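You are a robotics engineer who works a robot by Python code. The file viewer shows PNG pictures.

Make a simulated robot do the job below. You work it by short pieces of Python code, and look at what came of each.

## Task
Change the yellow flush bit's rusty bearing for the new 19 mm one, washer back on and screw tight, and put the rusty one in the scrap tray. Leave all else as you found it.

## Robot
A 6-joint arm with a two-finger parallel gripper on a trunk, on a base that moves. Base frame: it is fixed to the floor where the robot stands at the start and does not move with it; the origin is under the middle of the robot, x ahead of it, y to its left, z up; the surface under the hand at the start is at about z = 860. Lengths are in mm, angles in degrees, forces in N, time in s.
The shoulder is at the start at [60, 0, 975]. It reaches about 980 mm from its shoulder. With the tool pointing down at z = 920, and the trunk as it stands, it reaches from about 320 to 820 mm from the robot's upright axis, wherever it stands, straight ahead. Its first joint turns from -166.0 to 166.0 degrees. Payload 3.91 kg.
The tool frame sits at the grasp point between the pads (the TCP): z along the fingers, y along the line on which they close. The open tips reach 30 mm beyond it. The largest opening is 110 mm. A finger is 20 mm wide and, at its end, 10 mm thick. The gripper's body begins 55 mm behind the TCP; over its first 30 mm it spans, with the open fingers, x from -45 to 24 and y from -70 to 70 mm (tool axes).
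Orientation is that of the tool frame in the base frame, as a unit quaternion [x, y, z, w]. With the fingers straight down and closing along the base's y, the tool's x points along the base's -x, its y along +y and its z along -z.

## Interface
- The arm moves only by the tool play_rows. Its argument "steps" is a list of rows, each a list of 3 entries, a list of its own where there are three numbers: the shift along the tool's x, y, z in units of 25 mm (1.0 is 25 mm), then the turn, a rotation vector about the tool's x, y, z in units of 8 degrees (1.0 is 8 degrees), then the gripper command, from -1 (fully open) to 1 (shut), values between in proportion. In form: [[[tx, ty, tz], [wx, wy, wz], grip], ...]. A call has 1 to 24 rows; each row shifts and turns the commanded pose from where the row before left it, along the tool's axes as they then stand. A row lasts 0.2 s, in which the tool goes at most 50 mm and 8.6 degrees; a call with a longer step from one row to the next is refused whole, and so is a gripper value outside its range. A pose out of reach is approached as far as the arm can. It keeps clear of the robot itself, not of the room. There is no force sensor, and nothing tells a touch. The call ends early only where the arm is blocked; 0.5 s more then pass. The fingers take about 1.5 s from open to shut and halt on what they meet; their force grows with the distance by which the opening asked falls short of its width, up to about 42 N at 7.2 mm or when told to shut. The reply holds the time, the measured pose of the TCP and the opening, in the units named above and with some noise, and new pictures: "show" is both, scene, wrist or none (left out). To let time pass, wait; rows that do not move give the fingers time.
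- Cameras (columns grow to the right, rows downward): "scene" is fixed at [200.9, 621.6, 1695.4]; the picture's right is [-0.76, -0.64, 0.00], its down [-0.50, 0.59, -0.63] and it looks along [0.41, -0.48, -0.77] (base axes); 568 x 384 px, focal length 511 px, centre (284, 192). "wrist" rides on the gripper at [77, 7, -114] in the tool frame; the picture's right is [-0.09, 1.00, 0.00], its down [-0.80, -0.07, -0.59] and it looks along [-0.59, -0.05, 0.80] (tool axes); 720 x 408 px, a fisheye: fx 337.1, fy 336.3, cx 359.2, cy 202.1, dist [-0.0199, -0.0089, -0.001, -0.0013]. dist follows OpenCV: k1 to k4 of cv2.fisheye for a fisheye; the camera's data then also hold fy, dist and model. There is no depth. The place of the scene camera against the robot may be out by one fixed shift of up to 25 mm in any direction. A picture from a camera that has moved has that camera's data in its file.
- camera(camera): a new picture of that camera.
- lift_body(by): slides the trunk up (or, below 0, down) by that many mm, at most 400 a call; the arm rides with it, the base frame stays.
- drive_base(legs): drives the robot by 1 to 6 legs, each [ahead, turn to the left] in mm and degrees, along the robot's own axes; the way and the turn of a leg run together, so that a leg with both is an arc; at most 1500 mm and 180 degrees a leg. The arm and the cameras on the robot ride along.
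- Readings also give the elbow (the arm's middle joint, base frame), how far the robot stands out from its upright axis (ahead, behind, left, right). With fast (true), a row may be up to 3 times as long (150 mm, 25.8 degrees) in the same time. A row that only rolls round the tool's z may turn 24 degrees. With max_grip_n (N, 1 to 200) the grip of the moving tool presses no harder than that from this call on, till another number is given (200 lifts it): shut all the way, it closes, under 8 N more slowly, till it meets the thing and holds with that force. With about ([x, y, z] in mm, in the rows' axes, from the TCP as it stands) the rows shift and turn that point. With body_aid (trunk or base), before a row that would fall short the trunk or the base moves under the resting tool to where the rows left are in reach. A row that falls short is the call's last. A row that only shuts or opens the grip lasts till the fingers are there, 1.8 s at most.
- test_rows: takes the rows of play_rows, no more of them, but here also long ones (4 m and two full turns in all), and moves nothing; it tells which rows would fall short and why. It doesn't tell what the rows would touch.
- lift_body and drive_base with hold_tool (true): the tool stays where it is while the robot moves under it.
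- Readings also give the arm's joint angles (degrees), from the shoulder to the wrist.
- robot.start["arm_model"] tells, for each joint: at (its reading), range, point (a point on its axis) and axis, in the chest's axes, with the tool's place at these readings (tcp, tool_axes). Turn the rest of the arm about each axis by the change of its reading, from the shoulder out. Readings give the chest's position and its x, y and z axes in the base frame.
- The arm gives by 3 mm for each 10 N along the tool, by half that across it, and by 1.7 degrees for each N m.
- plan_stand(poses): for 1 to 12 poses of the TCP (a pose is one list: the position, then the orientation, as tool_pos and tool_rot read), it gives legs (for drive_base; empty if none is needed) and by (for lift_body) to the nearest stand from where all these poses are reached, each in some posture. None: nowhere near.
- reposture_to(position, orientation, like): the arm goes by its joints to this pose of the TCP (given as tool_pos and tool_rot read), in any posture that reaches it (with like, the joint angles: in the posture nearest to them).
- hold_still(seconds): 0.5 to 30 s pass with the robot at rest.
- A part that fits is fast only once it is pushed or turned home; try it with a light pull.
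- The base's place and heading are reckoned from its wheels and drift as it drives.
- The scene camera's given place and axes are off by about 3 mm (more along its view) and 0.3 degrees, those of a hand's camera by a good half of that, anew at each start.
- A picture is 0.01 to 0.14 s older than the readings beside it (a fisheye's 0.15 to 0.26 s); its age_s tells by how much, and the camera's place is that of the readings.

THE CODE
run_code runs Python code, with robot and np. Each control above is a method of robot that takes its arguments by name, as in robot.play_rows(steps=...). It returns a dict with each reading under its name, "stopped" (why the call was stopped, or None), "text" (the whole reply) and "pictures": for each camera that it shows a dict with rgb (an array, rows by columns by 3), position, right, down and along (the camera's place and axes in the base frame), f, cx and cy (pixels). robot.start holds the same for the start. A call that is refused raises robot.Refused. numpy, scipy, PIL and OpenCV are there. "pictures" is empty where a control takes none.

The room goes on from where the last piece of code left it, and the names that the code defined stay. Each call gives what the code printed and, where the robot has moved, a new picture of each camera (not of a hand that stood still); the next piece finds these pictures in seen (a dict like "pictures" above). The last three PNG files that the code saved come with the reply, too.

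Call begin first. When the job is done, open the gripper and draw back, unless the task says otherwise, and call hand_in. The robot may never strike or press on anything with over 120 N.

Request:
begin()

```text
The code runs in /workdir/runs/start0.
t: 0.0
tool_pos: [429.1, -20.3, 1118.7]
tool_rot: [0.0, 1.0, 0.0, 0.0]
finger_gap: 110.1
joint angles: [3.2, -5.2, 0.0, 109.2, 0.0, 76.1, -3.2]
elbow: [65.7, 0.1, 1380.3]
trunk travel left (down, up): [-400.0, 210.0]
robot x, y, heading: [-1.2, -1.3, -0.1]
stands out: [474.0, 260.0, 263.0, 263.0]
chest position: [-0.8, 0.5, 973.8]
chest axes: [[1.0, 0.0, 0.0], [0.0, 1.0, 0.0], [0.0, 0.0, 1.0]]
at 0 s; pictures: scene, wrist
```

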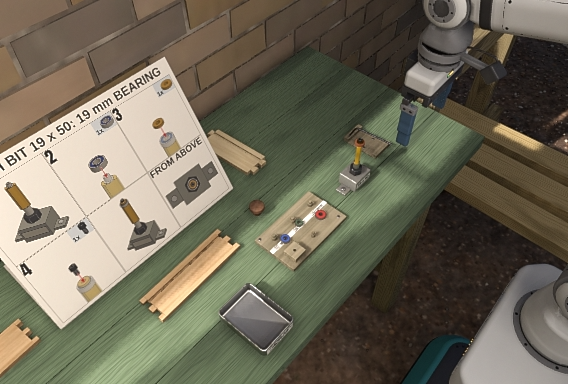

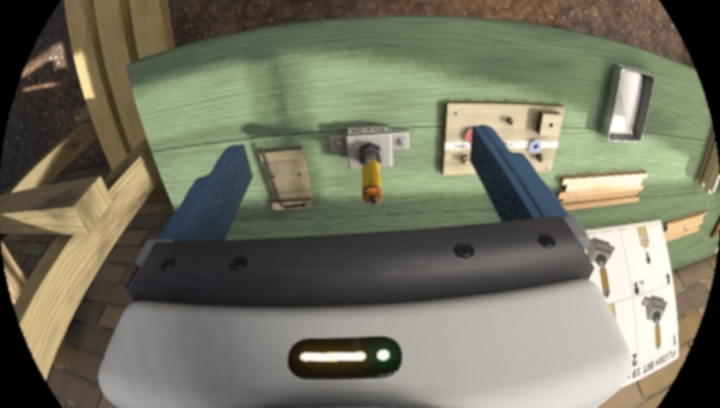

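```python
from PIL import Image
import cv2, json
s=robot.start
for k,v in s.items():
    if k not in('pictures',): print(k, v)
for k,p in s['pictures'].items():
    print(k,{a:b for a,b in p.items() if a!='rgb'})
def crop(p,box,sc,name):
    im=Image.fromarray(p['rgb']).crop(box); im=im.resize((int(im.width*sc),int(im.height*sc)),Image.LANCZOS); im.save(name)
crop(s['pictures']['scene'],(0,50,240,335),4,'a.png')
crop(s['pictures']['scene'],(200,110,410,360),4,'b.png')
crop(s['pictures']['wrist'],(240,50,680,240),3,'c.png')
```

```text
stopped None
text t: 0.0
tool_pos: [429.1, -20.3, 1118.7]
tool_rot: [0.0, 1.0, 0.0, 0.0]
finger_gap: 110.1
joint angles: [3.2, -5.2, 0.0, 109.2, 0.0, 76.1, -3.2]
elbow: [65.7, 0.1, 1380.3]
trunk travel left (down, up): [-400.0, 210.0]
robot x, y, heading: [-1.2, -1.3, -0.1]
stands out: [474.0, 260.0, 263.0, 263.0]
chest position: [-0.8, 0.5, 973.8]
chest axes: [[1.0, 0.0, 0.0], [0.0, 1.0, 0.0], [0.0, 0.0, 1.0]]
t 0.0
tool_pos [429.1, -20.3, 1118.7]
tool_rot [0.0, 1.0, 0.0, 0.0]
finger_gap 110.1
joint angles [3.2, -5.2, 0.0, 109.2, 0.0, 76.1, -3.2]
elbow [65.7, 0.1, 1380.3]
trunk travel left (down, up) [-400.0, 210.0]
robot x, y, heading [-1.2, -1.3, -0.1]
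stands out [474.0, 260.0, 263.0, 263.0]
chest position [-0.8, 0.5, 973.8]
chest axes [[1.0, 0.0, 0.0], [0.0, 1.0, 0.0], [0.0, 0.0, 1.0]]
arm_model {'at': [3.16, -5.22, 0.0, 109.16, 0.0, 76.06, -3.16], 'range': [[-164.0, 164.0], [-84.0, 118.0], [0.0, 0.0], [2.0, 147.0], [-164.0, 164.0], [-115.0, 115.0], [-172.0, 172.0]], 'point': [[60.0, 0.0, -159.8], [60.0, 0.0, 0.2], [49.0, 0.6, 119.7], [61.2, -0.1, 401.9], [185.0, -6.9, 410.1], [428.8, -20.4, 349.5], [428.8, -20.4, 279.5]], 'axis': [[0.0, 0.0, -1.0], [0.0552, 0.9985, 0.0], [0.0, 0.0, 0.0], [0.0552, 0.9985, 0.0], [0.9691, -0.0536, -0.241], [0.0552, 0.9985, 0.0], [-0.0001, 0.0, -1.0]], 'slides': [False, False, False, False, False, False, False], 'tcp': [428.8, -20.4, 144.5], 'tool_axes': [[-1.0, 0.0, 0.0001], [0.0, 1.0, 0.0], [-0.0001, 0.0, -1.0]]}
scene {'position': array([ 200.9,  621.6, 1695.4]), 'right': array([-0.7647, -0.6444,  0.    ]), 'down': array([-0.4987,  0.5918, -0.6333]), 'along': array([ 0.4081, -0.4843, -0.7739]), 'f': 510.7, 'cx': 284.0, 'cy': 192.0, 'age_s': 0.035}
wrist {'position': array([ 350.7,  -13.9, 1232.9]), 'right': array([ 0.0872,  0.9962, -0.0014]), 'down': array([ 0.8013, -0.0693,  0.5943]), 'along': array([ 0.5919, -0.053 , -0.8043]), 'f': 337.1, 'cx': 359.2, 'cy': 202.1, 'fy': 336.3, 'dist': array([-0.0199, -0.0089, -0.001 , -0.0013]), 'model': 'fisheye', 'age_s': 0.201}
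at 0 s; pictures: a.png, b.png, c.png
```

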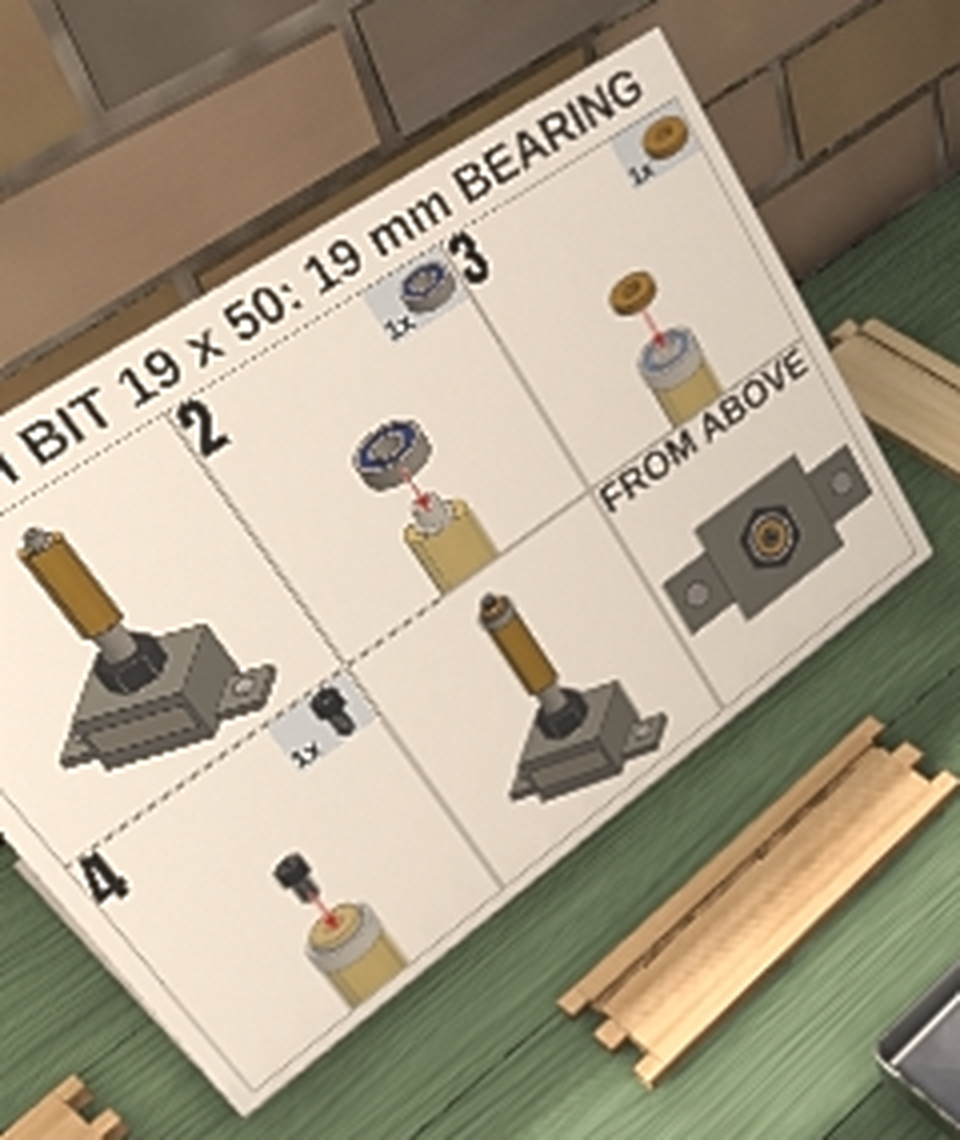

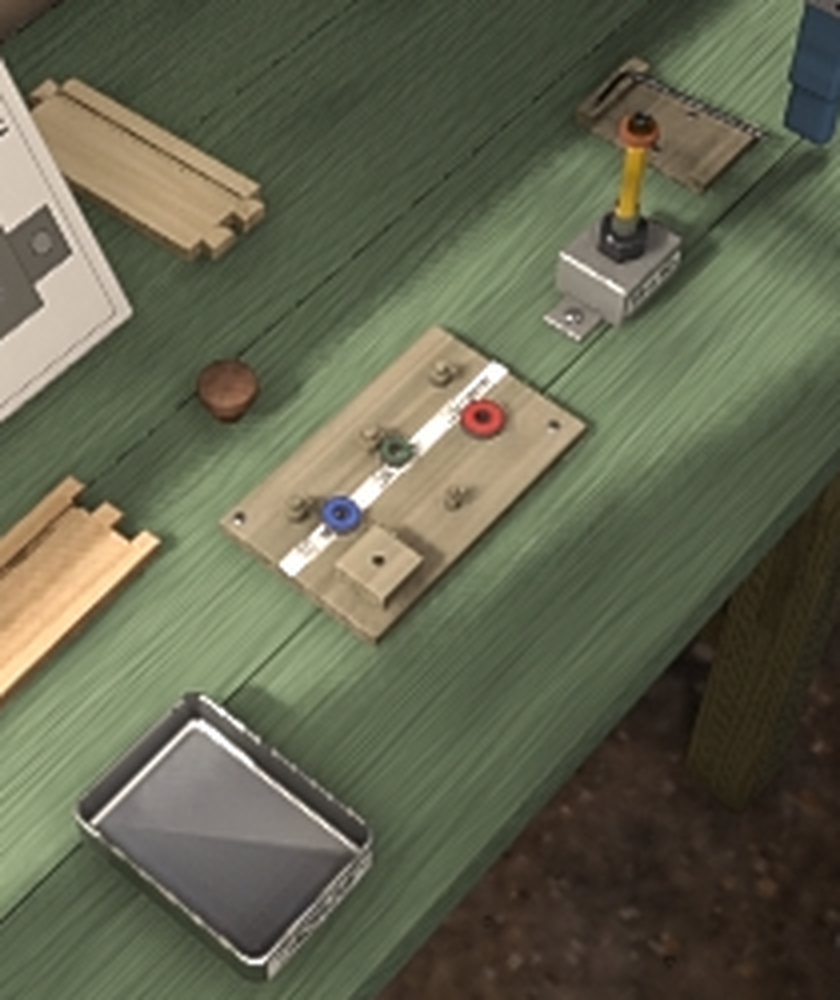

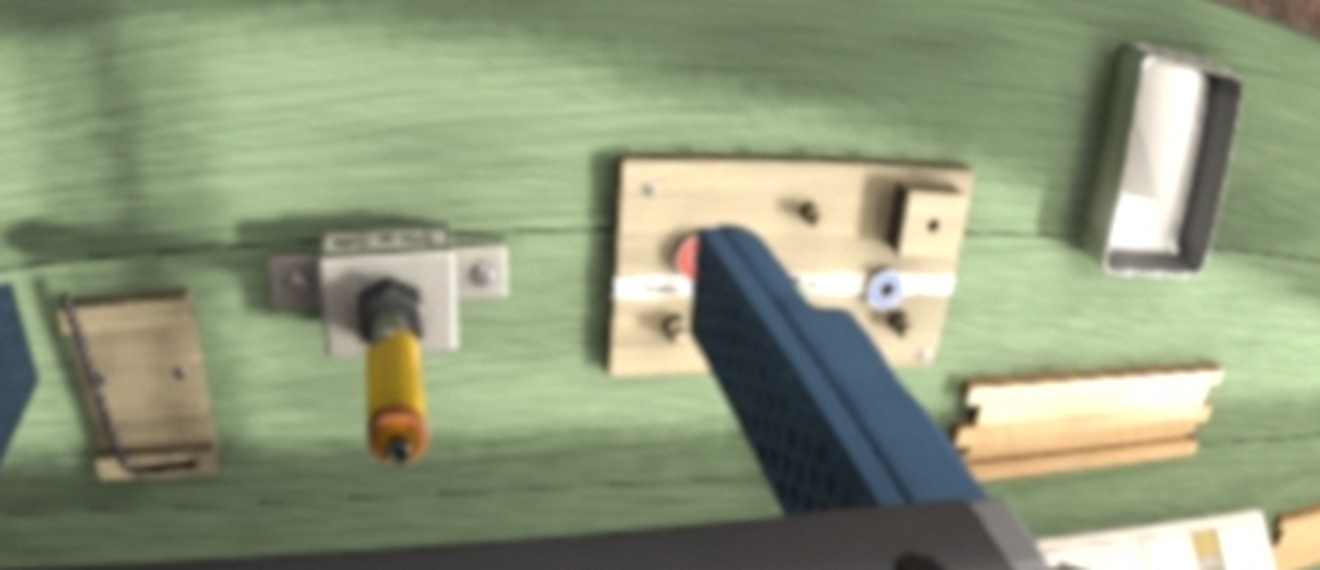

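```python
from scipy.spatial.transform import Rotation as Rot
np.set_printoptions(precision=2,suppress=True,linewidth=150)
def ray(p,u,v):
    if p.get('model')=='fisheye':
        K=np.array([[p['f'],0,p['cx']],[0,p['fy'],p['cy']],[0,0,1]])
        xy=cv2.fisheye.undistortPoints(np.array([[[u,v]]],float),K,np.array(p['dist'],float))[0,0]
    else: xy=[(u-p['cx'])/p['f'],(v-p['cy'])/p['f']]
    d=xy[0]*np.array(p['right'])+xy[1]*np.array(p['down'])+np.array(p['along'])
    return np.array(p['position'],float),d/np.linalg.norm(d)
def proj(p,X):
    X=np.atleast_2d(np.array(X,float))-p['position']
    c=np.stack([X@p['right'],X@p['down'],X@p['along']],1)
    if p.get('model')=='fisheye':
        r=np.hypot(c[:,0],c[:,1]); th=np.arctan2(r,c[:,2]); k=p['dist']
        td=th*(1+k[0]*th**2+k[1]*th**4+k[2]*th**6+k[3]*th**8)
        s_=td/np.maximum(r,1e-9)
        return np.stack([p['f']*c[:,0]*s_+p['cx'],p['fy']*c[:,1]*s_+p['cy']],1)
    return np.stack([p['f']*c[:,0]/c[:,2]+p['cx'],p['f']*c[:,1]/c[:,2]+p['cy']],1)
def onz(p,u,v,z):
    o,d=ray(p,u,v); return o+d*(z-o[2])/d[2]
def tri(obs):
    A=np.zeros((3,3));b=np.zeros(3)
    for p,u,v in obs:
        o,d=ray(p,u,v);M=np.eye(3)-np.outer(d,d);A+=M;b+=M@o
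    X=np.linalg.solve(A,b)
    return X,[np.round(proj(p,X)[0]-[u,v],1) for p,u,v in obs]
S0=s['pictures']['scene'];W0=s['pictures']['wrist']
def sb(x,y): return (200+x/4-.5,110+y/4-.5)
def wc(x,y): return (240+x/3-.5,50+y/3-.5)
for n,a,b in [('screw',(642,122),(399,450)),('blue',(341,513),(885,288)),('hole',(378,560),(933,225)),('boardscrew',(553,426),(650,189)),('boardscrew2',(238,517),(926,354)),('holder screw',(572,316),(483,272)),('peg',(457,495),(808,212)),('keyend',(765,135),(66,297))]:
    print(n,tri([(S0,*sb(*a)),(W0,*wc(*b))]))
```

```text
screw (array([542.11, -19.39, 980.34]), [array([1.5, 2.8]), array([-1. ,  6.5])])
blue (array([549.97, 197.79, 876.58]), [array([2.5, 3. ]), array([-0.2,  5.6])])
hole (array([515.41, 211.36, 886.  ]), [array([2.8, 3. ]), array([-0.,  6.])])
boardscrew (array([504.32,  86.72, 872.46]), [array([2.7, 2.7]), array([0.2, 6.3])])
boardscrew2 (array([587.75, 230.16, 872.89]), [array([2.4, 3.2]), array([-0.4,  5.5])])
holder screw (array([540.86,  19.45, 866.62]), [array([2.5, 3. ]), array([-0.1,  6.7])])
peg (array([513.11, 153.92, 878.04]), [array([2.7, 2.8]), array([0. , 6.1])])
keyend (array([ 532.89, -152.78,  872.64]), [array([2.4, 3. ]), array([-0.1,  6.8])])
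at 0 s; pictures: none, as the robot has not moved
```

```python
import time
class St: pass
st=St(); st.p=np.array(s['tool_pos'],float); st.R=Rot.from_quat(s['tool_rot']); st.g=-1.0; st.last=s
RD=Rot.from_quat([0,1,0,0])
def Rz(a): return Rot.from_euler('z',a,degrees=True)
def ori(yaw=0,pitch=0,roll=0):
    # yaw about base z; pitch>0: fingers lean toward tool -x (forward at yaw 0)
    return Rz(yaw)*Rot.from_euler('y',-pitch,degrees=True)*Rot.from_euler('x',roll,degrees=True)*RD
def mkrows(p0,R0,p1,R1,g,v=30,w=6,n=None):
    dR=(R0.inv()*R1).as_rotvec(degrees=True); d=p1-p0
    if n is None: n=max(1,int(np.ceil(max(np.linalg.norm(d)/v,np.linalg.norm(dR)/w)-1e-9)))
    rows=[];R=R0
    for i in range(n):
        rows.append([(R.inv().apply(d/n)/25).tolist(),(dR/n/8).tolist(),float(g)])
        R=R*Rot.from_rotvec(dR/n,degrees=True)
    return rows
def play(rows,show=None,**kw):
    r=None
    for i in range(0,len(rows),24):
        ch=rows[i:i+24]; k=dict(kw)
        if show and i+24>=len(rows): k['show']=show
        r=robot.play_rows(steps=ch,**k)
        for t,w_,g in ch:
            st.p=st.p+st.R.apply(np.array(t)*25); st.R=st.R*Rot.from_rotvec(np.array(w_)*8,degrees=True); st.g=g
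        st.last=r
        if r['stopped']:
            print('STOPPED',r['text']); st.p=np.array(r['tool_pos'],float); st.R=Rot.from_quat(r['tool_rot']); raise RuntimeError('stopped')
    return r
def rep(r=None):
    r=r or st.last
    e=(Rot.from_quat(r['tool_rot'])*st.R.inv()).as_rotvec(degrees=True)
    print('t',r['t'],'pos',r['tool_pos'],'err',np.array(r['tool_pos'])-st.p,'rerr',e,'gap',r['finger_gap'],'q',r['joint angles'])
def go(p=None,R=None,g=None,v=30,w=6,show=None,quiet=False,**kw):
    p=st.p if p is None else np.array(p,float); R=st.R if R is None else R; g=st.g if g is None else g
    r=play(mkrows(st.p,st.R,p,R,g,v,w),show=show,**kw)
    if not quiet: rep(r)
    return r
def snap(cam='wrist'):
    r=robot.camera(camera=cam); return r
r=go([480,-20,1060],ori(0))
r=robot.hold_still(seconds=0.5); rep(r)
r=robot.camera(camera='wrist'); print(r.keys()); print(r['text'])
W1=r['pictures']['wrist']
crop(W1,(240,60,480,240),4,'a.png')
```

```text
t 1.1 pos [480.0, -20.8, 1062.2] err [ 0.  -0.8  2.2] rerr [0. 0. 0.] gap 110.1 q [2.8, 3.8, 0.0, 108.5, 0.0, 67.8, -2.8]
t 1.6 pos [480.0, -21.0, 1062.2] err [ 0.  -1.   2.2] rerr [0. 0. 0.] gap 110.1 q [2.9, 3.7, 0.0, 108.5, 0.0, 67.7, -2.9]
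dict_keys(['stopped', 'text', 'taken', 'pictures'])
taken
at 2 s; pictures: scene, wrist, a.png
```

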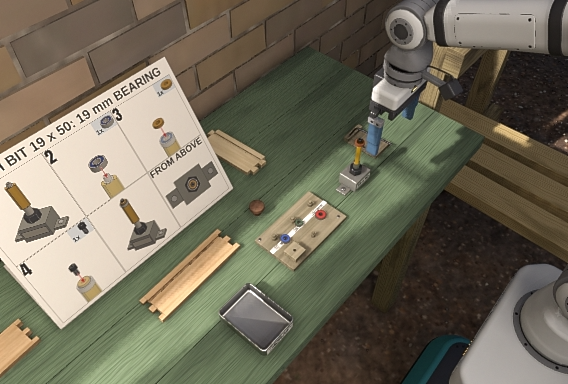

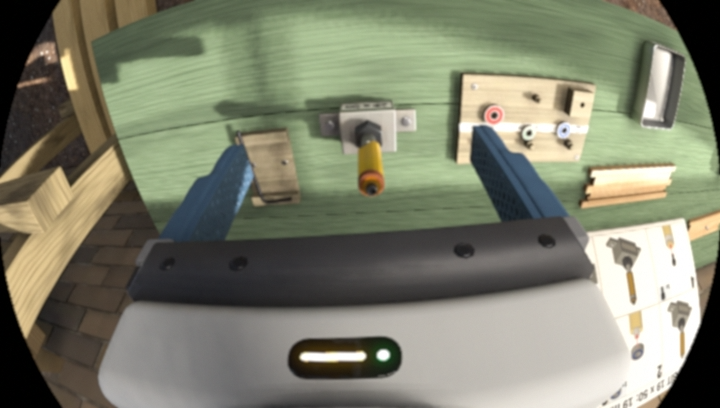

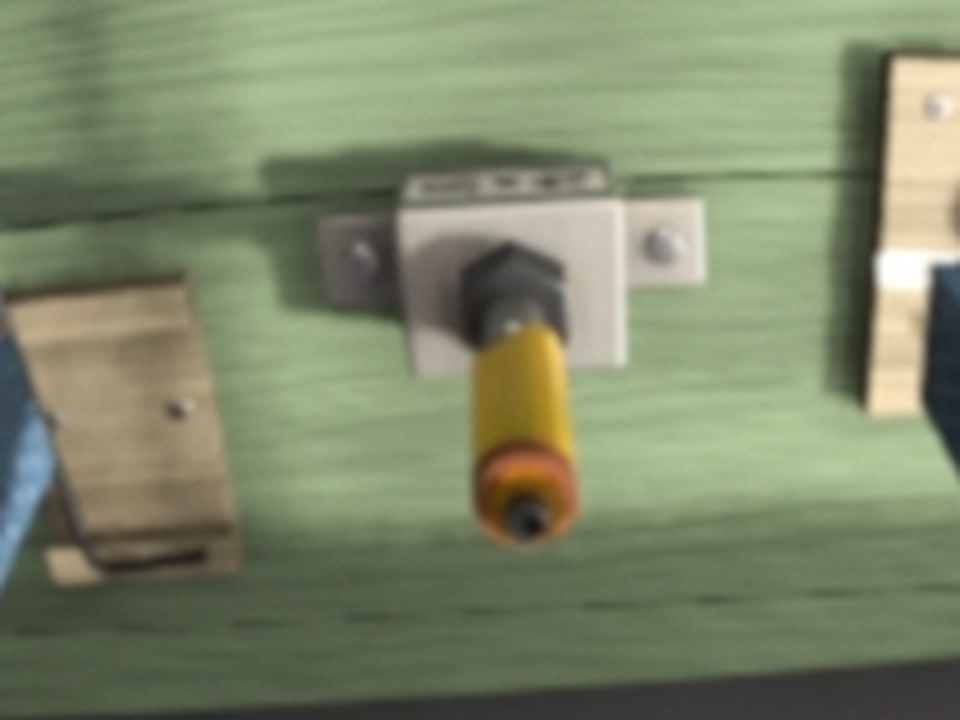

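```python
import pickle
shots={}
def shot(name=None,n=6,cam='wrist',settle=True):
    if settle:
        r=robot.hold_still(seconds=0.5); st.last=r
    ps=[robot.camera(camera=cam)['pictures'][cam] for i in range(n)]
    p=dict(ps[-1])
    p['img']=np.mean([q['rgb'].astype(np.float32) for q in ps],0)
    p['rgb']=np.clip(p['img']+.5,0,255).astype(np.uint8)
    for k in('position','right','down','along'): p[k]=np.mean([q[k] for q in ps],0)
    p['sd']=np.std([q['position'] for q in ps],0)
    p['nsd']=float(np.std(ps[0]['rgb'].astype(float)-ps[-1]['rgb'])/2**.5)
    p['tp']=np.array(st.last['tool_pos'],float); p['tR']=Rot.from_quat(st.last['tool_rot']); p['gap']=st.last['finger_gap']
    if name: shots[name]=p
    return p
def sharpen(img,sig=1.1,it=15):
    x=img.astype(np.float32)+5; y=x.copy()
    for i in range(it):
        y*=cv2.GaussianBlur(x/np.maximum(cv2.GaussianBlur(y,(0,0),sig),1e-3),(0,0),sig)
    return y-5
def view(p,box,sc,name,sh=True,marks=None,gam=1.0,ret=False):
    img=p['img'] if 'img' in p else p['rgb'].astype(np.float32)
    if sh: img=sharpen(img)
    x0,y0,x1,y1=box
    M=np.array([[sc,0,-x0*sc],[0,sc,-y0*sc]],float)   # pixel (x0,y0) centre -> (0,0)
    o=cv2.warpAffine(img,M,(int((x1-x0)*sc),int((y1-y0)*sc)),flags=cv2.INTER_CUBIC)
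    o=(255*(np.clip(o,0,255)/255)**gam).astype(np.uint8); o=np.ascontiguousarray(o)
    if marks is not None:
        for u,v in marks: cv2.circle(o,(int(round((u-x0)*sc)),int(round((v-y0)*sc))),1,(255,0,255),-1)
    stp=10 if sc>=5 else 20 if sc>=2.5 else 50
    for u in range(int(np.ceil(x0/stp))*stp,int(x1),stp):
        X=int((u-x0)*sc); cv2.line(o,(X,0),(X,7),(255,255,0),1); cv2.putText(o,str(u),(X-10,18),0,0.35,(255,255,0),1)
    for v in range(int(np.ceil(y0/stp))*stp,int(y1),stp):
        Y=int((v-y0)*sc); cv2.line(o,(0,Y),(7,Y),(255,255,0),1); cv2.putText(o,str(v),(9,Y+4),0,0.35,(255,255,0),1)
    if ret: return o
    Image.fromarray(o).save(name)
p=shot('bit0'); print(p['sd'],p['nsd'],p['position'],p['tp'])
view(p,(300,80,440,210),7,'a.png')
go([480,-130,1060]); go([520,-130,930])
p=shot('key0'); rep(); view(p,(240,40,500,240),4,'b.png')
```

```text
[0. 0. 0.] 0.8335815216855863 [ 402.9  -14.7 1174.8] [ 479.9  -21.  1062.3]
t 3.4 pos [480.1, -129.7, 1060.4] err [0.1 0.3 0.4] rerr [0.11 0.   0.  ] gap 110.1 q [17.2, 6.4, 0.0, 105.5, 0.1, 68.1, -17.3]
t 4.8 pos [518.5, -129.7, 929.4] err [-1.5  0.3 -0.6] rerr [0. 0. 0.] gap 110.1 q [15.7, 19.2, 0.0, 110.1, 0.0, 50.8, -15.7]
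t 5.3 pos [518.5, -129.9, 929.6] err [-1.5  0.1 -0.4] rerr [0. 0. 0.] gap 110.1 q [15.7, 19.1, 0.0, 110.2, 0.0, 50.8, -15.7]
at 5 s; pictures: scene, wrist, a.png, b.png
```

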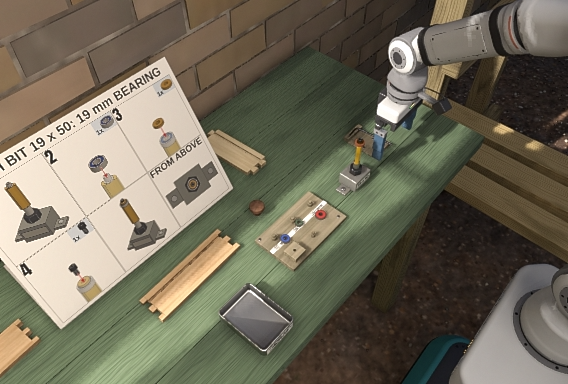

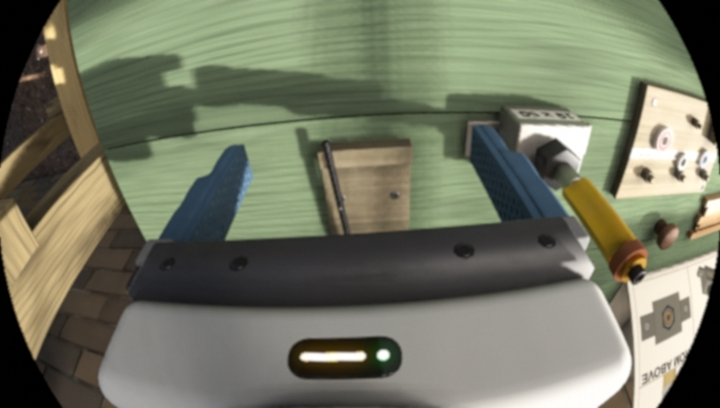

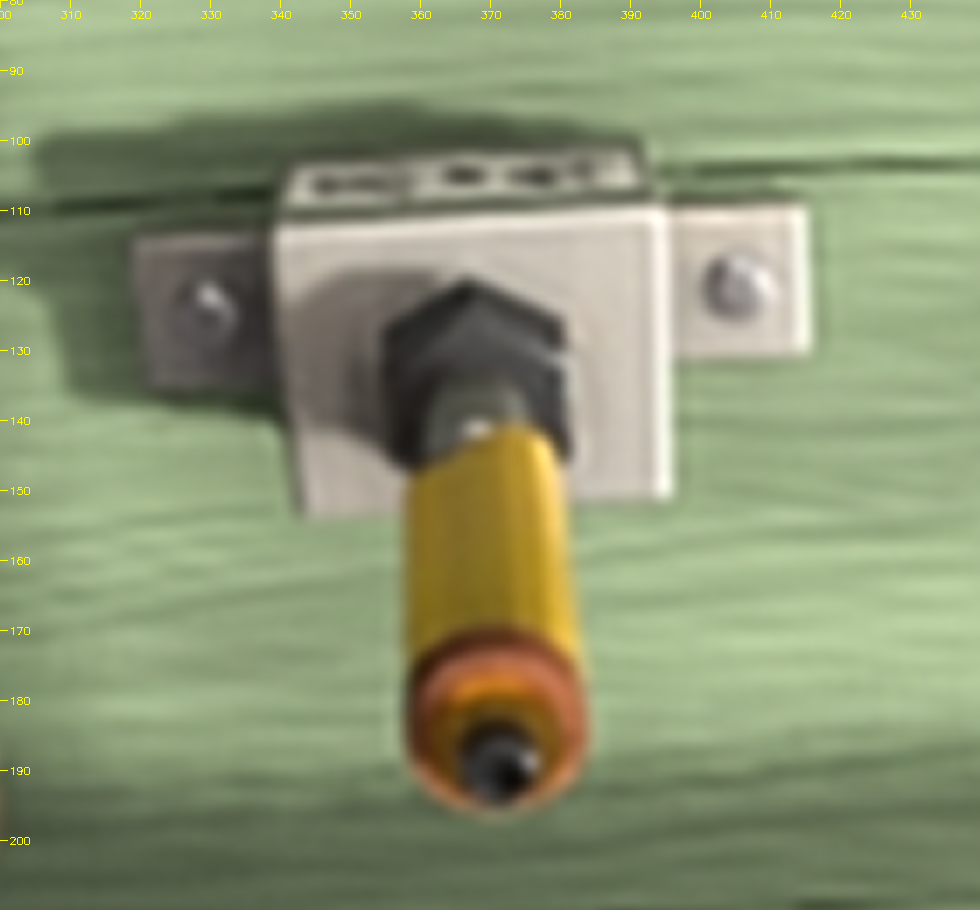

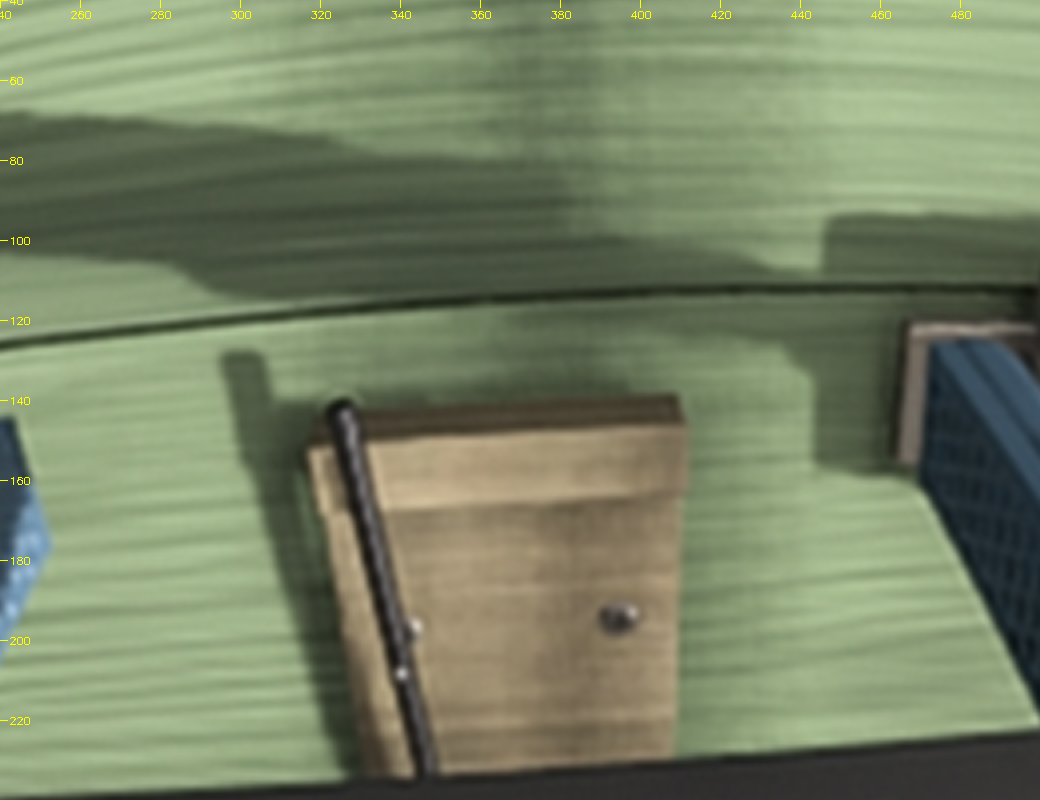

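```python
def camrel(p):
    R=p['tR'].inv(); return R.apply(p['position']-p['tp']),R.apply(p['right']),R.apply(p['along'])
np.set_printoptions(precision=4)
for k in shots: print(k,camrel(shots[k]))
print(W1['position'],seen['wrist']['position'],shots['key0']['position'])
for i in range(4):
    r=robot.hold_still(seconds=0.5); c=robot.camera(camera='wrist')['pictures']['wrist']; print(r['tool_pos'],r['tool_rot'],c['position'],c['along'],r['chest position'],r['robot x, y, heading'])
np.set_printoptions(precision=2)
go([580,-135,935])
p=shot('key1'); print(camrel(p)); view(p,(260,20,460,220),5,'a.png')
```

```text
bit0 (array([  77. ,    6.3, -112.5]), array([-0.0894,  0.996 ,  0.0004]), array([-0.5907, -0.0534,  0.8051]))
key0 (array([  76.6,    7.8, -114.7]), array([-0.0862,  0.9963,  0.001 ]), array([-0.5919, -0.0521,  0.8044]))
[ 402.9  -14.7 1174.8] [ 441.9 -122.1 1044.3] [ 441.9 -122.1 1044.3]
[518.5, -129.9, 929.7] [0.0, 1.0, 0.0, 0.0] [ 441.9 -122.1 1044.4] [ 0.5919 -0.0521 -0.8043] [-0.7, 0.5, 973.8] [-1.2, -1.3, -0.1]
[518.5, -129.9, 929.7] [0.0, 1.0, 0.0, 0.0] [ 441.9 -122.1 1044.4] [ 0.5918 -0.0521 -0.8044] [-0.7, 0.5, 973.8] [-1.2, -1.3, -0.1]
[518.5, -130.0, 929.7] [0.0, 1.0, 0.0, 0.0] [ 441.9 -122.1 1044.4] [ 0.5918 -0.0521 -0.8044] [-0.7, 0.5, 973.8] [-1.2, -1.3, -0.1]
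[518.5, -129.9, 929.7] [0.0, 1.0, 0.0, 0.0] [ 441.9 -122.1 1044.4] [ 0.5919 -0.0521 -0.8044] [-0.7, 0.5, 973.8] [-1.2, -1.3, -0.1]
t 8.4 pos [577.5, -135.0, 933.9] err [-2.5 -0.  -1.1] rerr [0. 0. 0.] gap 110.1 q [14.6, 26.1, 0.0, 98.3, 0.0, 55.7, -14.6]
(array([  75.7,    7.8, -115.1]), array([-0.09,  1.  , -0.  ]), array([-0.59, -0.05,  0.8 ]))
at 9 s; pictures: scene, wrist, a.png
```

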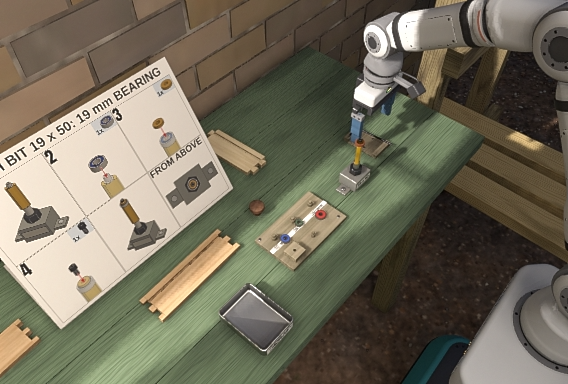

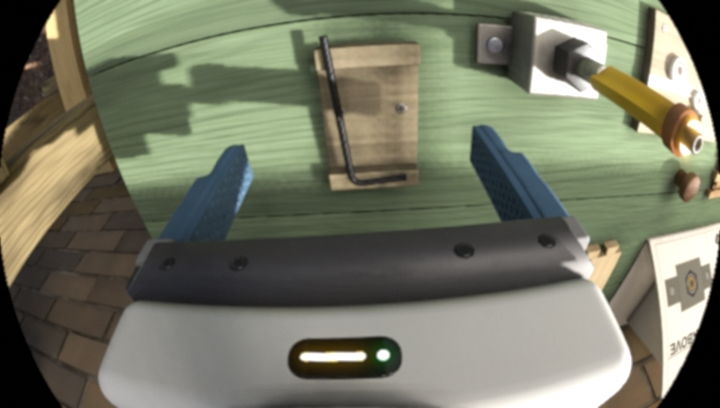

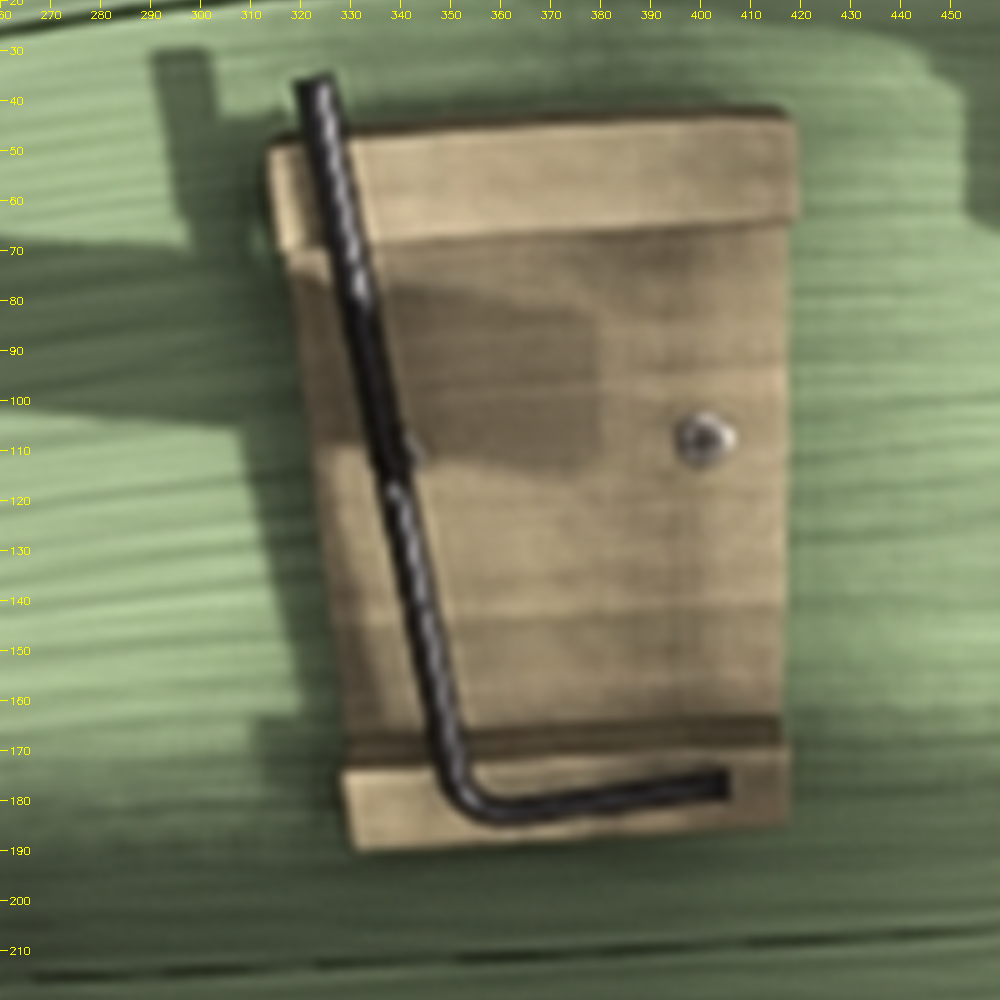

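```python
def cr(p): 
    a=camrel(p); print('camrel',a[0],'cam-cmd',st.R.inv().apply(p['position']-st.p))
go([560,-135,1060]); p=shot('s1'); cr(p)
go([540,150,1060]); p=shot('s2'); cr(p)
go([560,155,945]); p=shot('board0'); cr(p); view(p,(220,20,520,220),3.5,'a.png')
```

```text
t 10.2 pos [559.6, -137.0, 1061.9] err [-0.4 -2.   1.9] rerr [ 0.   -0.11  0.  ] gap 110.1 q [15.3, 17.2, 0.0, 90.9, 0.0, 71.8, -15.3]
camrel [  76.5    6.1 -113.8] cam-cmd [  76.1    4.5 -114.4]
t 13.2 pos [541.0, 149.1, 1061.6] err [ 1.  -0.9  1.6] rerr [-0.11  0.    0.  ] gap 110.1 q [-17.3, 15.3, 0.0, 93.5, -0.1, 71.2, 17.4]
camrel [  76.5    6.8 -113.8] cam-cmd [  75.2    5.7 -115.1]
t 14.9 pos [560.9, 153.3, 945.6] err [ 0.9 -1.7  0.6] rerr [0. 0. 0.] gap 110.1 q [-17.1, 23.8, 0.0, 100.1, 0.0, 56.1, 17.1]
camrel [  77.7    8.1 -113. ] cam-cmd [  76.6    6.5 -113.9]
at 15 s; pictures: scene, wrist, a.png
```

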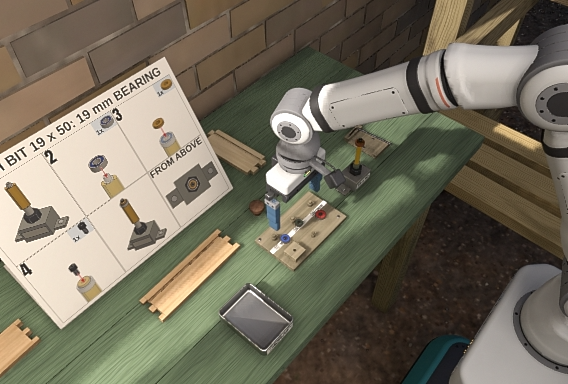

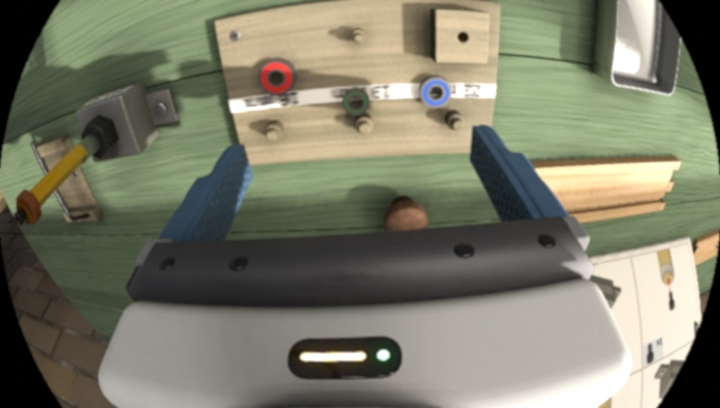

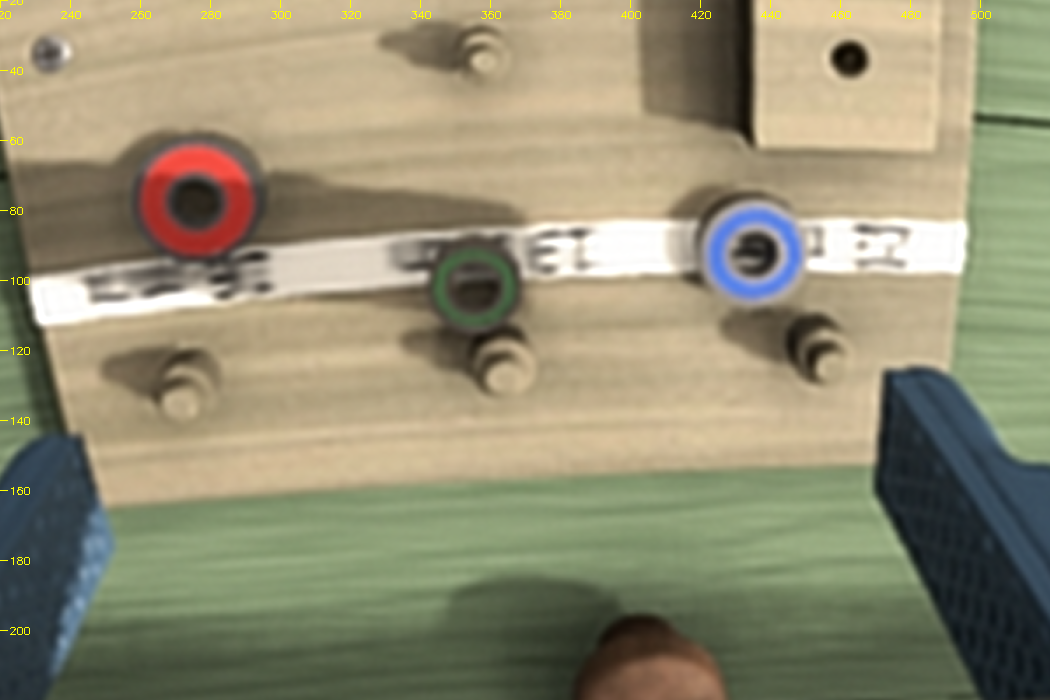

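```python
go([520,170,940]); p=shot('board1'); cr(p)
def ortho(p,x0,x1,y0,y1,z,sc,name=None,sh=True,gam=1.0):
    # picture: up = +x, left = +y
    img=p['img'] if 'img' in p else p['rgb'].astype(np.float32)
    if sh: img=sharpen(img)
    xs=x1-np.arange(int((x1-x0)*sc))/sc; ys=y1-np.arange(int((y1-y0)*sc))/sc
    X,Y=np.meshgrid(xs,ys,indexing='ij')
    uv=proj(p,np.stack([X.ravel(),Y.ravel(),np.full(X.size,z)],1)).astype(np.float32)
    o=cv2.remap(img.astype(np.float32),uv[:,0].reshape(X.shape),uv[:,1].reshape(X.shape),cv2.INTER_CUBIC)
    if name is None: return o
    o=np.ascontiguousarray((255*(np.clip(o,0,255)/255)**gam).astype(np.uint8))
    stp=10 if sc<15 else 2
    for y in range(int(np.ceil(y0/stp))*stp,int(y1),stp):
        U=int((y1-y)*sc); cv2.line(o,(U,0),(U,7),(255,255,0),1); cv2.putText(o,str(y),(U-10,18),0,0.35,(255,255,0),1)
    for x in range(int(np.ceil(x0/stp))*stp,int(x1),stp):
        V=int((x1-x)*sc); cv2.line(o,(0,V),(7,V),(255,255,0),1); cv2.putText(o,str(x),(9,V+4),0,0.35,(255,255,0),1)
    if name=='ret': return o
    Image.fromarray(o).save(name)
ortho(p,480,610,65,250,872,6,'a.png')
go([530,170,950],ori(-40)); p=shot('board2'); cr(p)
ortho(p,480,610,65,250,872,6,'b.png')
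go([530,170,950],ori(40)); p=shot('board3'); cr(p)
ortho(p,480,610,65,250,872,6,'c.png')
```

```text
t 16.2 pos [520.2, 168.5, 939.5] err [ 0.2 -1.5 -0.5] rerr [ 0.   -0.11  0.  ] gap 110.1 q [-20.2, 19.9, 0.0, 107.0, -0.1, 53.0, 20.3]
camrel [  76.4    7.2 -114.5] cam-cmd [  75.9    5.5 -114.1]
t 18.5 pos [530.0, 168.4, 950.8] err [-0.  -1.6  0.8] rerr [ 0.    0.   -0.13] gap 110.1 q [-19.8, 20.4, 0.0, 104.6, 0.0, 55.1, 59.9]
camrel [  76.57    7.24 -113.77] cam-cmd [  75.77    6.13 -114.6 ]
t 22.1 pos [529.8, 168.6, 950.8] err [-0.2 -1.4  0.8] rerr [-0.04  0.11 -0.01] gap 110.1 q [-19.8, 20.4, 0.0, 104.7, 0.0, 55.0, -20.2]
camrel [  77.67    7.97 -114.05] cam-cmd [  78.28    7.21 -114.9 ]
at 23 s; pictures: scene, wrist, a.png, b.png, c.png
```

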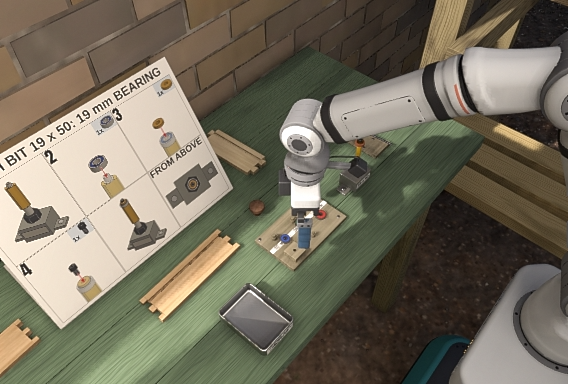

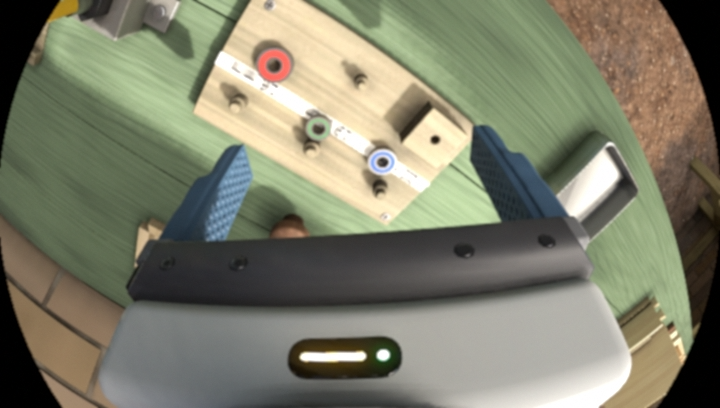

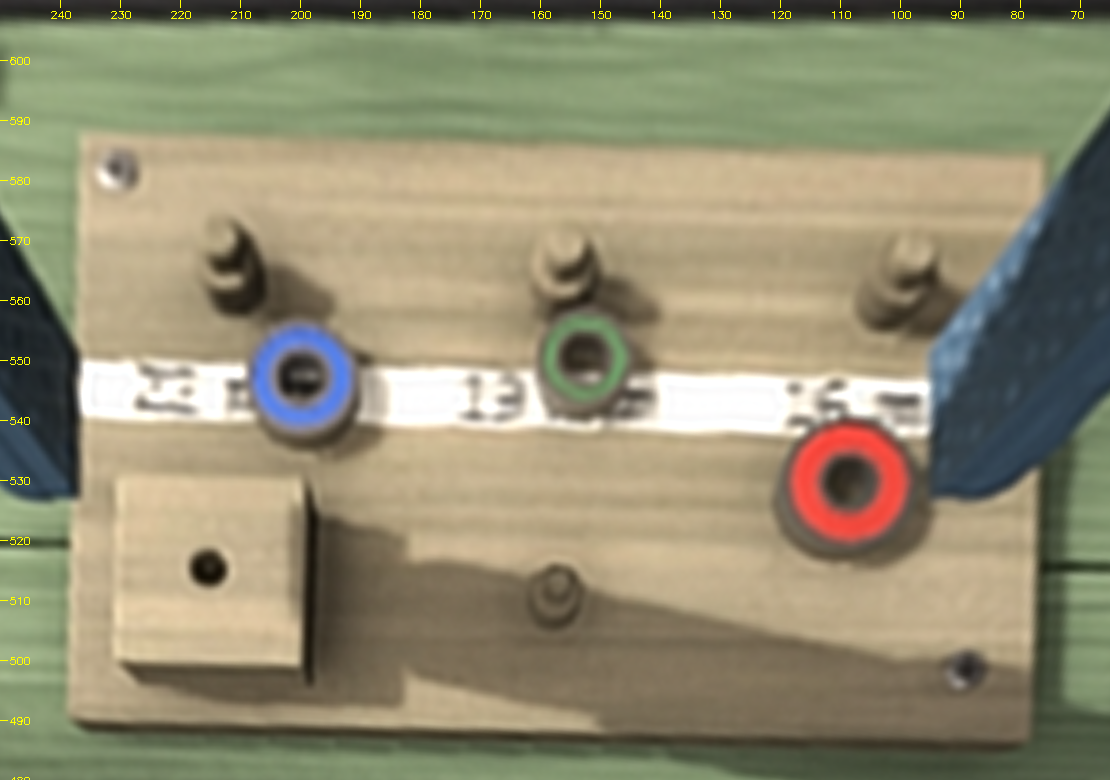

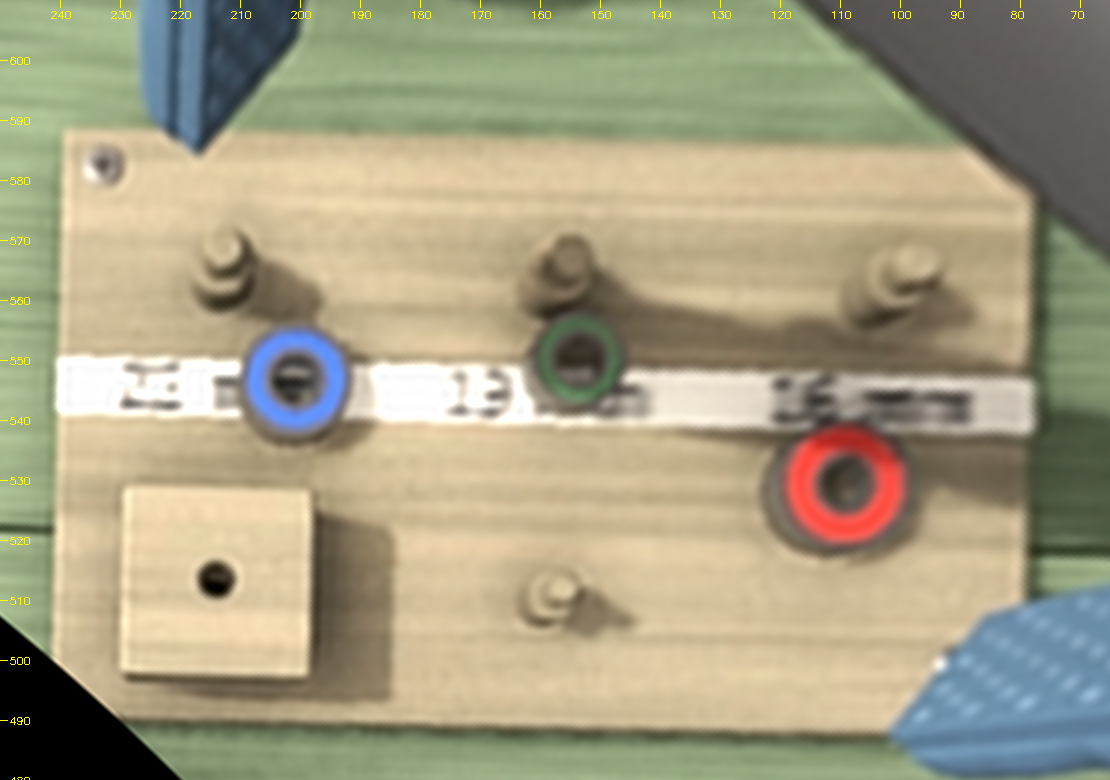

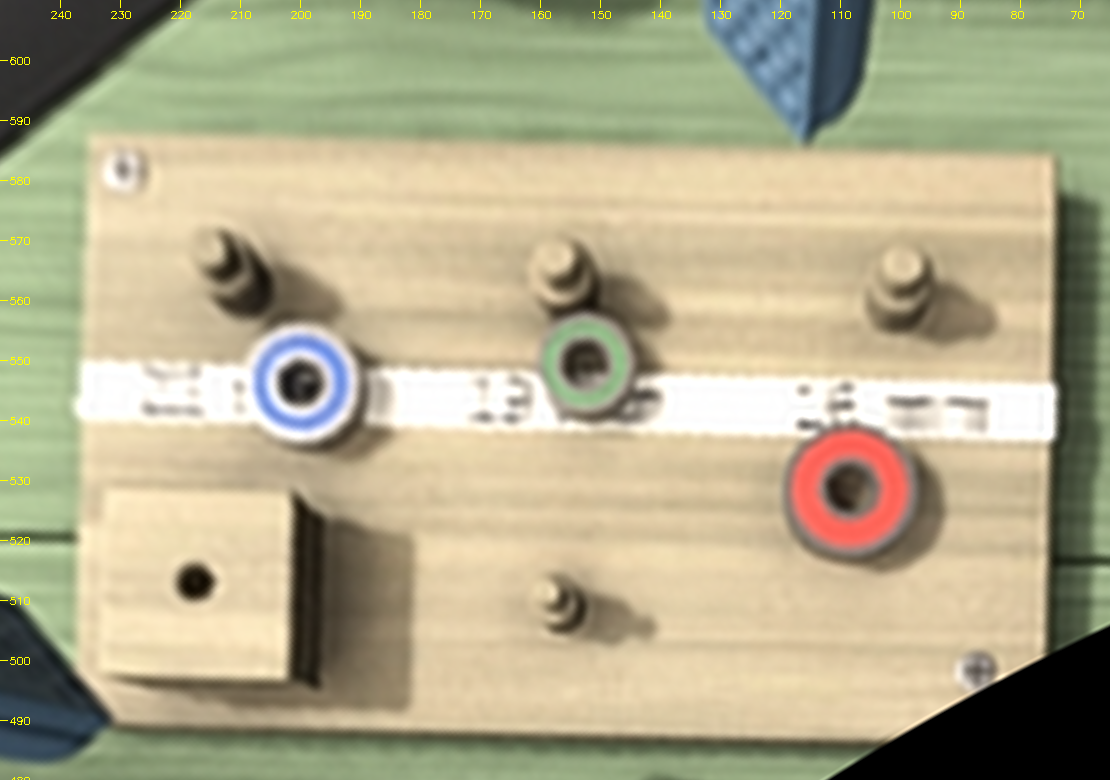

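```python
go([530,170,1060],ori(0)); p=shot('s3'); cr(p)
print(tri([(shots['bit0'],371.3,190),(shots['key0'],639.5,275),(shots['key1'],697,143.5),(shots['board0'],17,217)]))
go([530,-20,1060]); p=shot('bit1'); cr(p)
view(p,(320,40,420,160),8,'a.png')
```

```text
t 24.4 pos [530.4, 167.4, 1060.4] err [ 0.4 -2.6  0.4] rerr [-0.11 -0.11 -0.  ] gap 110.1 q [-19.7, 14.6, 0.0, 94.7, -0.1, 70.6, 19.8]
camrel [  76.26    6.95 -114.75] cam-cmd [  76.     4.3 -114.8]
(array([533.06, -17.42, 984.59]), [array([1.1, 0.1]), array([-0.8,  2.6]), array([-1.3, -5.1]), array([-0.2,  1.2])])
t 26.8 pos [529.6, -20.6, 1062.5] err [-0.4 -0.6  2.5] rerr [ 0.23 -0.11  0.23] gap 110.1 q [2.4, 10.5, 0.0, 100.0, 0.1, 69.4, -2.6]
camrel [  76.64    7.93 -113.34] cam-cmd [  77.2    7.2 -115.6]
at 27 s; pictures: scene, wrist, a.png
```

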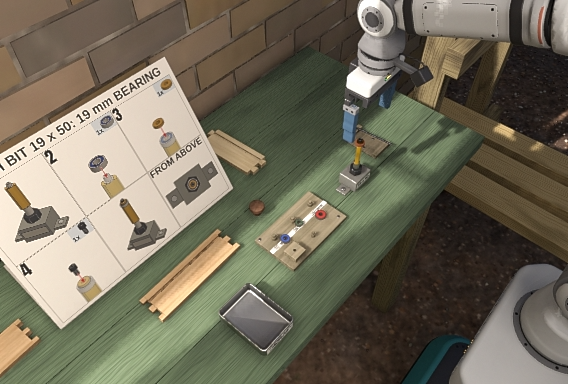

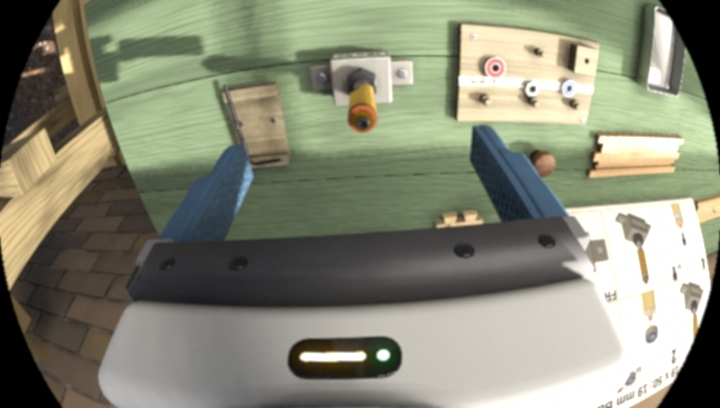

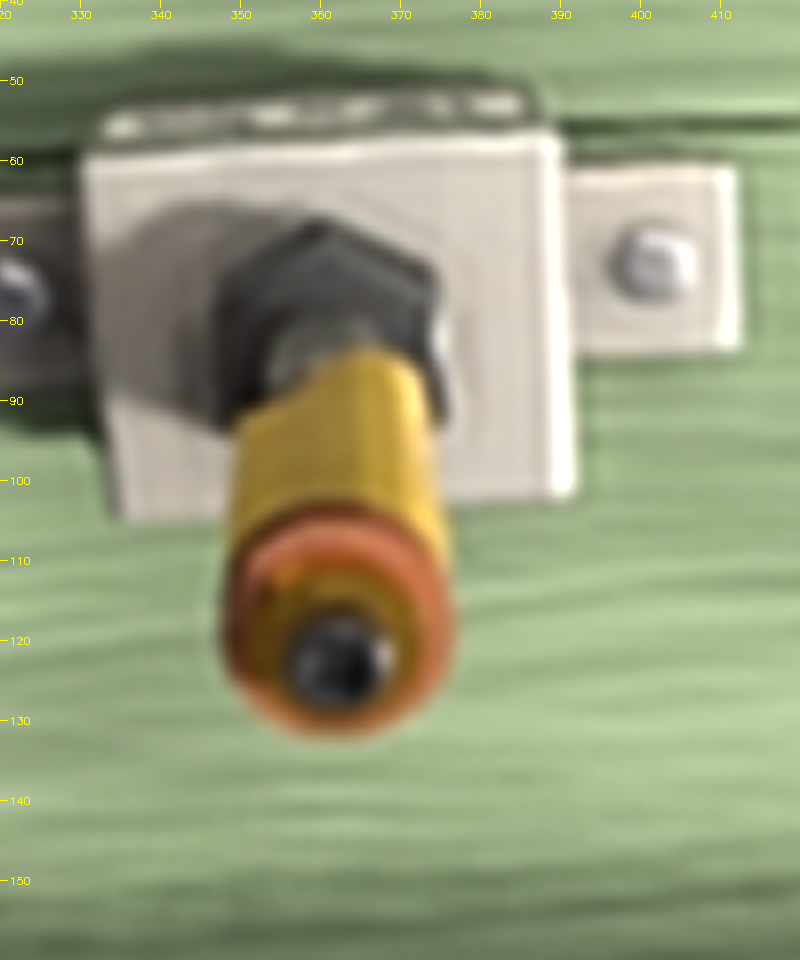

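```python
C0=np.array([533,-18,984.])
def tile(ims,name,cols=3):
    h=max(i.shape[0] for i in ims);w=max(i.shape[1] for i in ims)
    rows=int(np.ceil(len(ims)/cols)); o=np.zeros((rows*h,cols*w,3),np.uint8)
    for k,i in enumerate(ims): o[k//cols*h:k//cols*h+i.shape[0],k%cols*w:k%cols*w+i.shape[1]]=i
    Image.fromarray(o).save(name)
def around(p,X,h,sc,**kw):
    u,v=np.round(proj(p,X)[0]).astype(int); return view(p,(u-h,v-h,u+h,v+h),sc,None,ret=True,**kw)
ims=[]
for yaw in (0,-45,-90,45,90):
    go([533,-18,995],ori(yaw),quiet=True); p=shot('bity%d'%yaw); cr(p); ims.append(around(p,C0-[0,0,5],32,7,gam=0.7))
go([533,-18,1000],ori(0),quiet=True)
go([533,-18,990],ori(0,-33),quiet=False); p=shot('bittop'); cr(p); ims.append(around(p,C0-[0,0,5],32,7,gam=0.7))
tile(ims,'a.png')
```

```text
camrel [  78.05    5.31 -112.86] cam-cmd [  77.9    8.2 -113.4]
camrel [  77.25    6.12 -114.17] cam-cmd [  76.93    6.08 -114.5 ]
camrel [  76.14    4.92 -112.33] cam-cmd [  77.     6.4 -113.1]
camrel [  78.75    6.58 -113.45] cam-cmd [  76.93    7.35 -114.  ]
camrel [  78.48    8.22 -113.6 ] cam-cmd [  77.5    7.4 -114.1]
t 46.9 pos [533.1, -17.5, 990.8] err [0.1 0.5 0.8] rerr [-0.22 -0.01  0.07] gap 110.1 q [1.7, 30.9, 0.0, 86.4, -1.1, 95.6, -1.5]
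camrel [  77.43    6.08 -112.86] cam-cmd [  77.29    7.   -113.52]
at 47 s; pictures: scene, wrist, a.png
```

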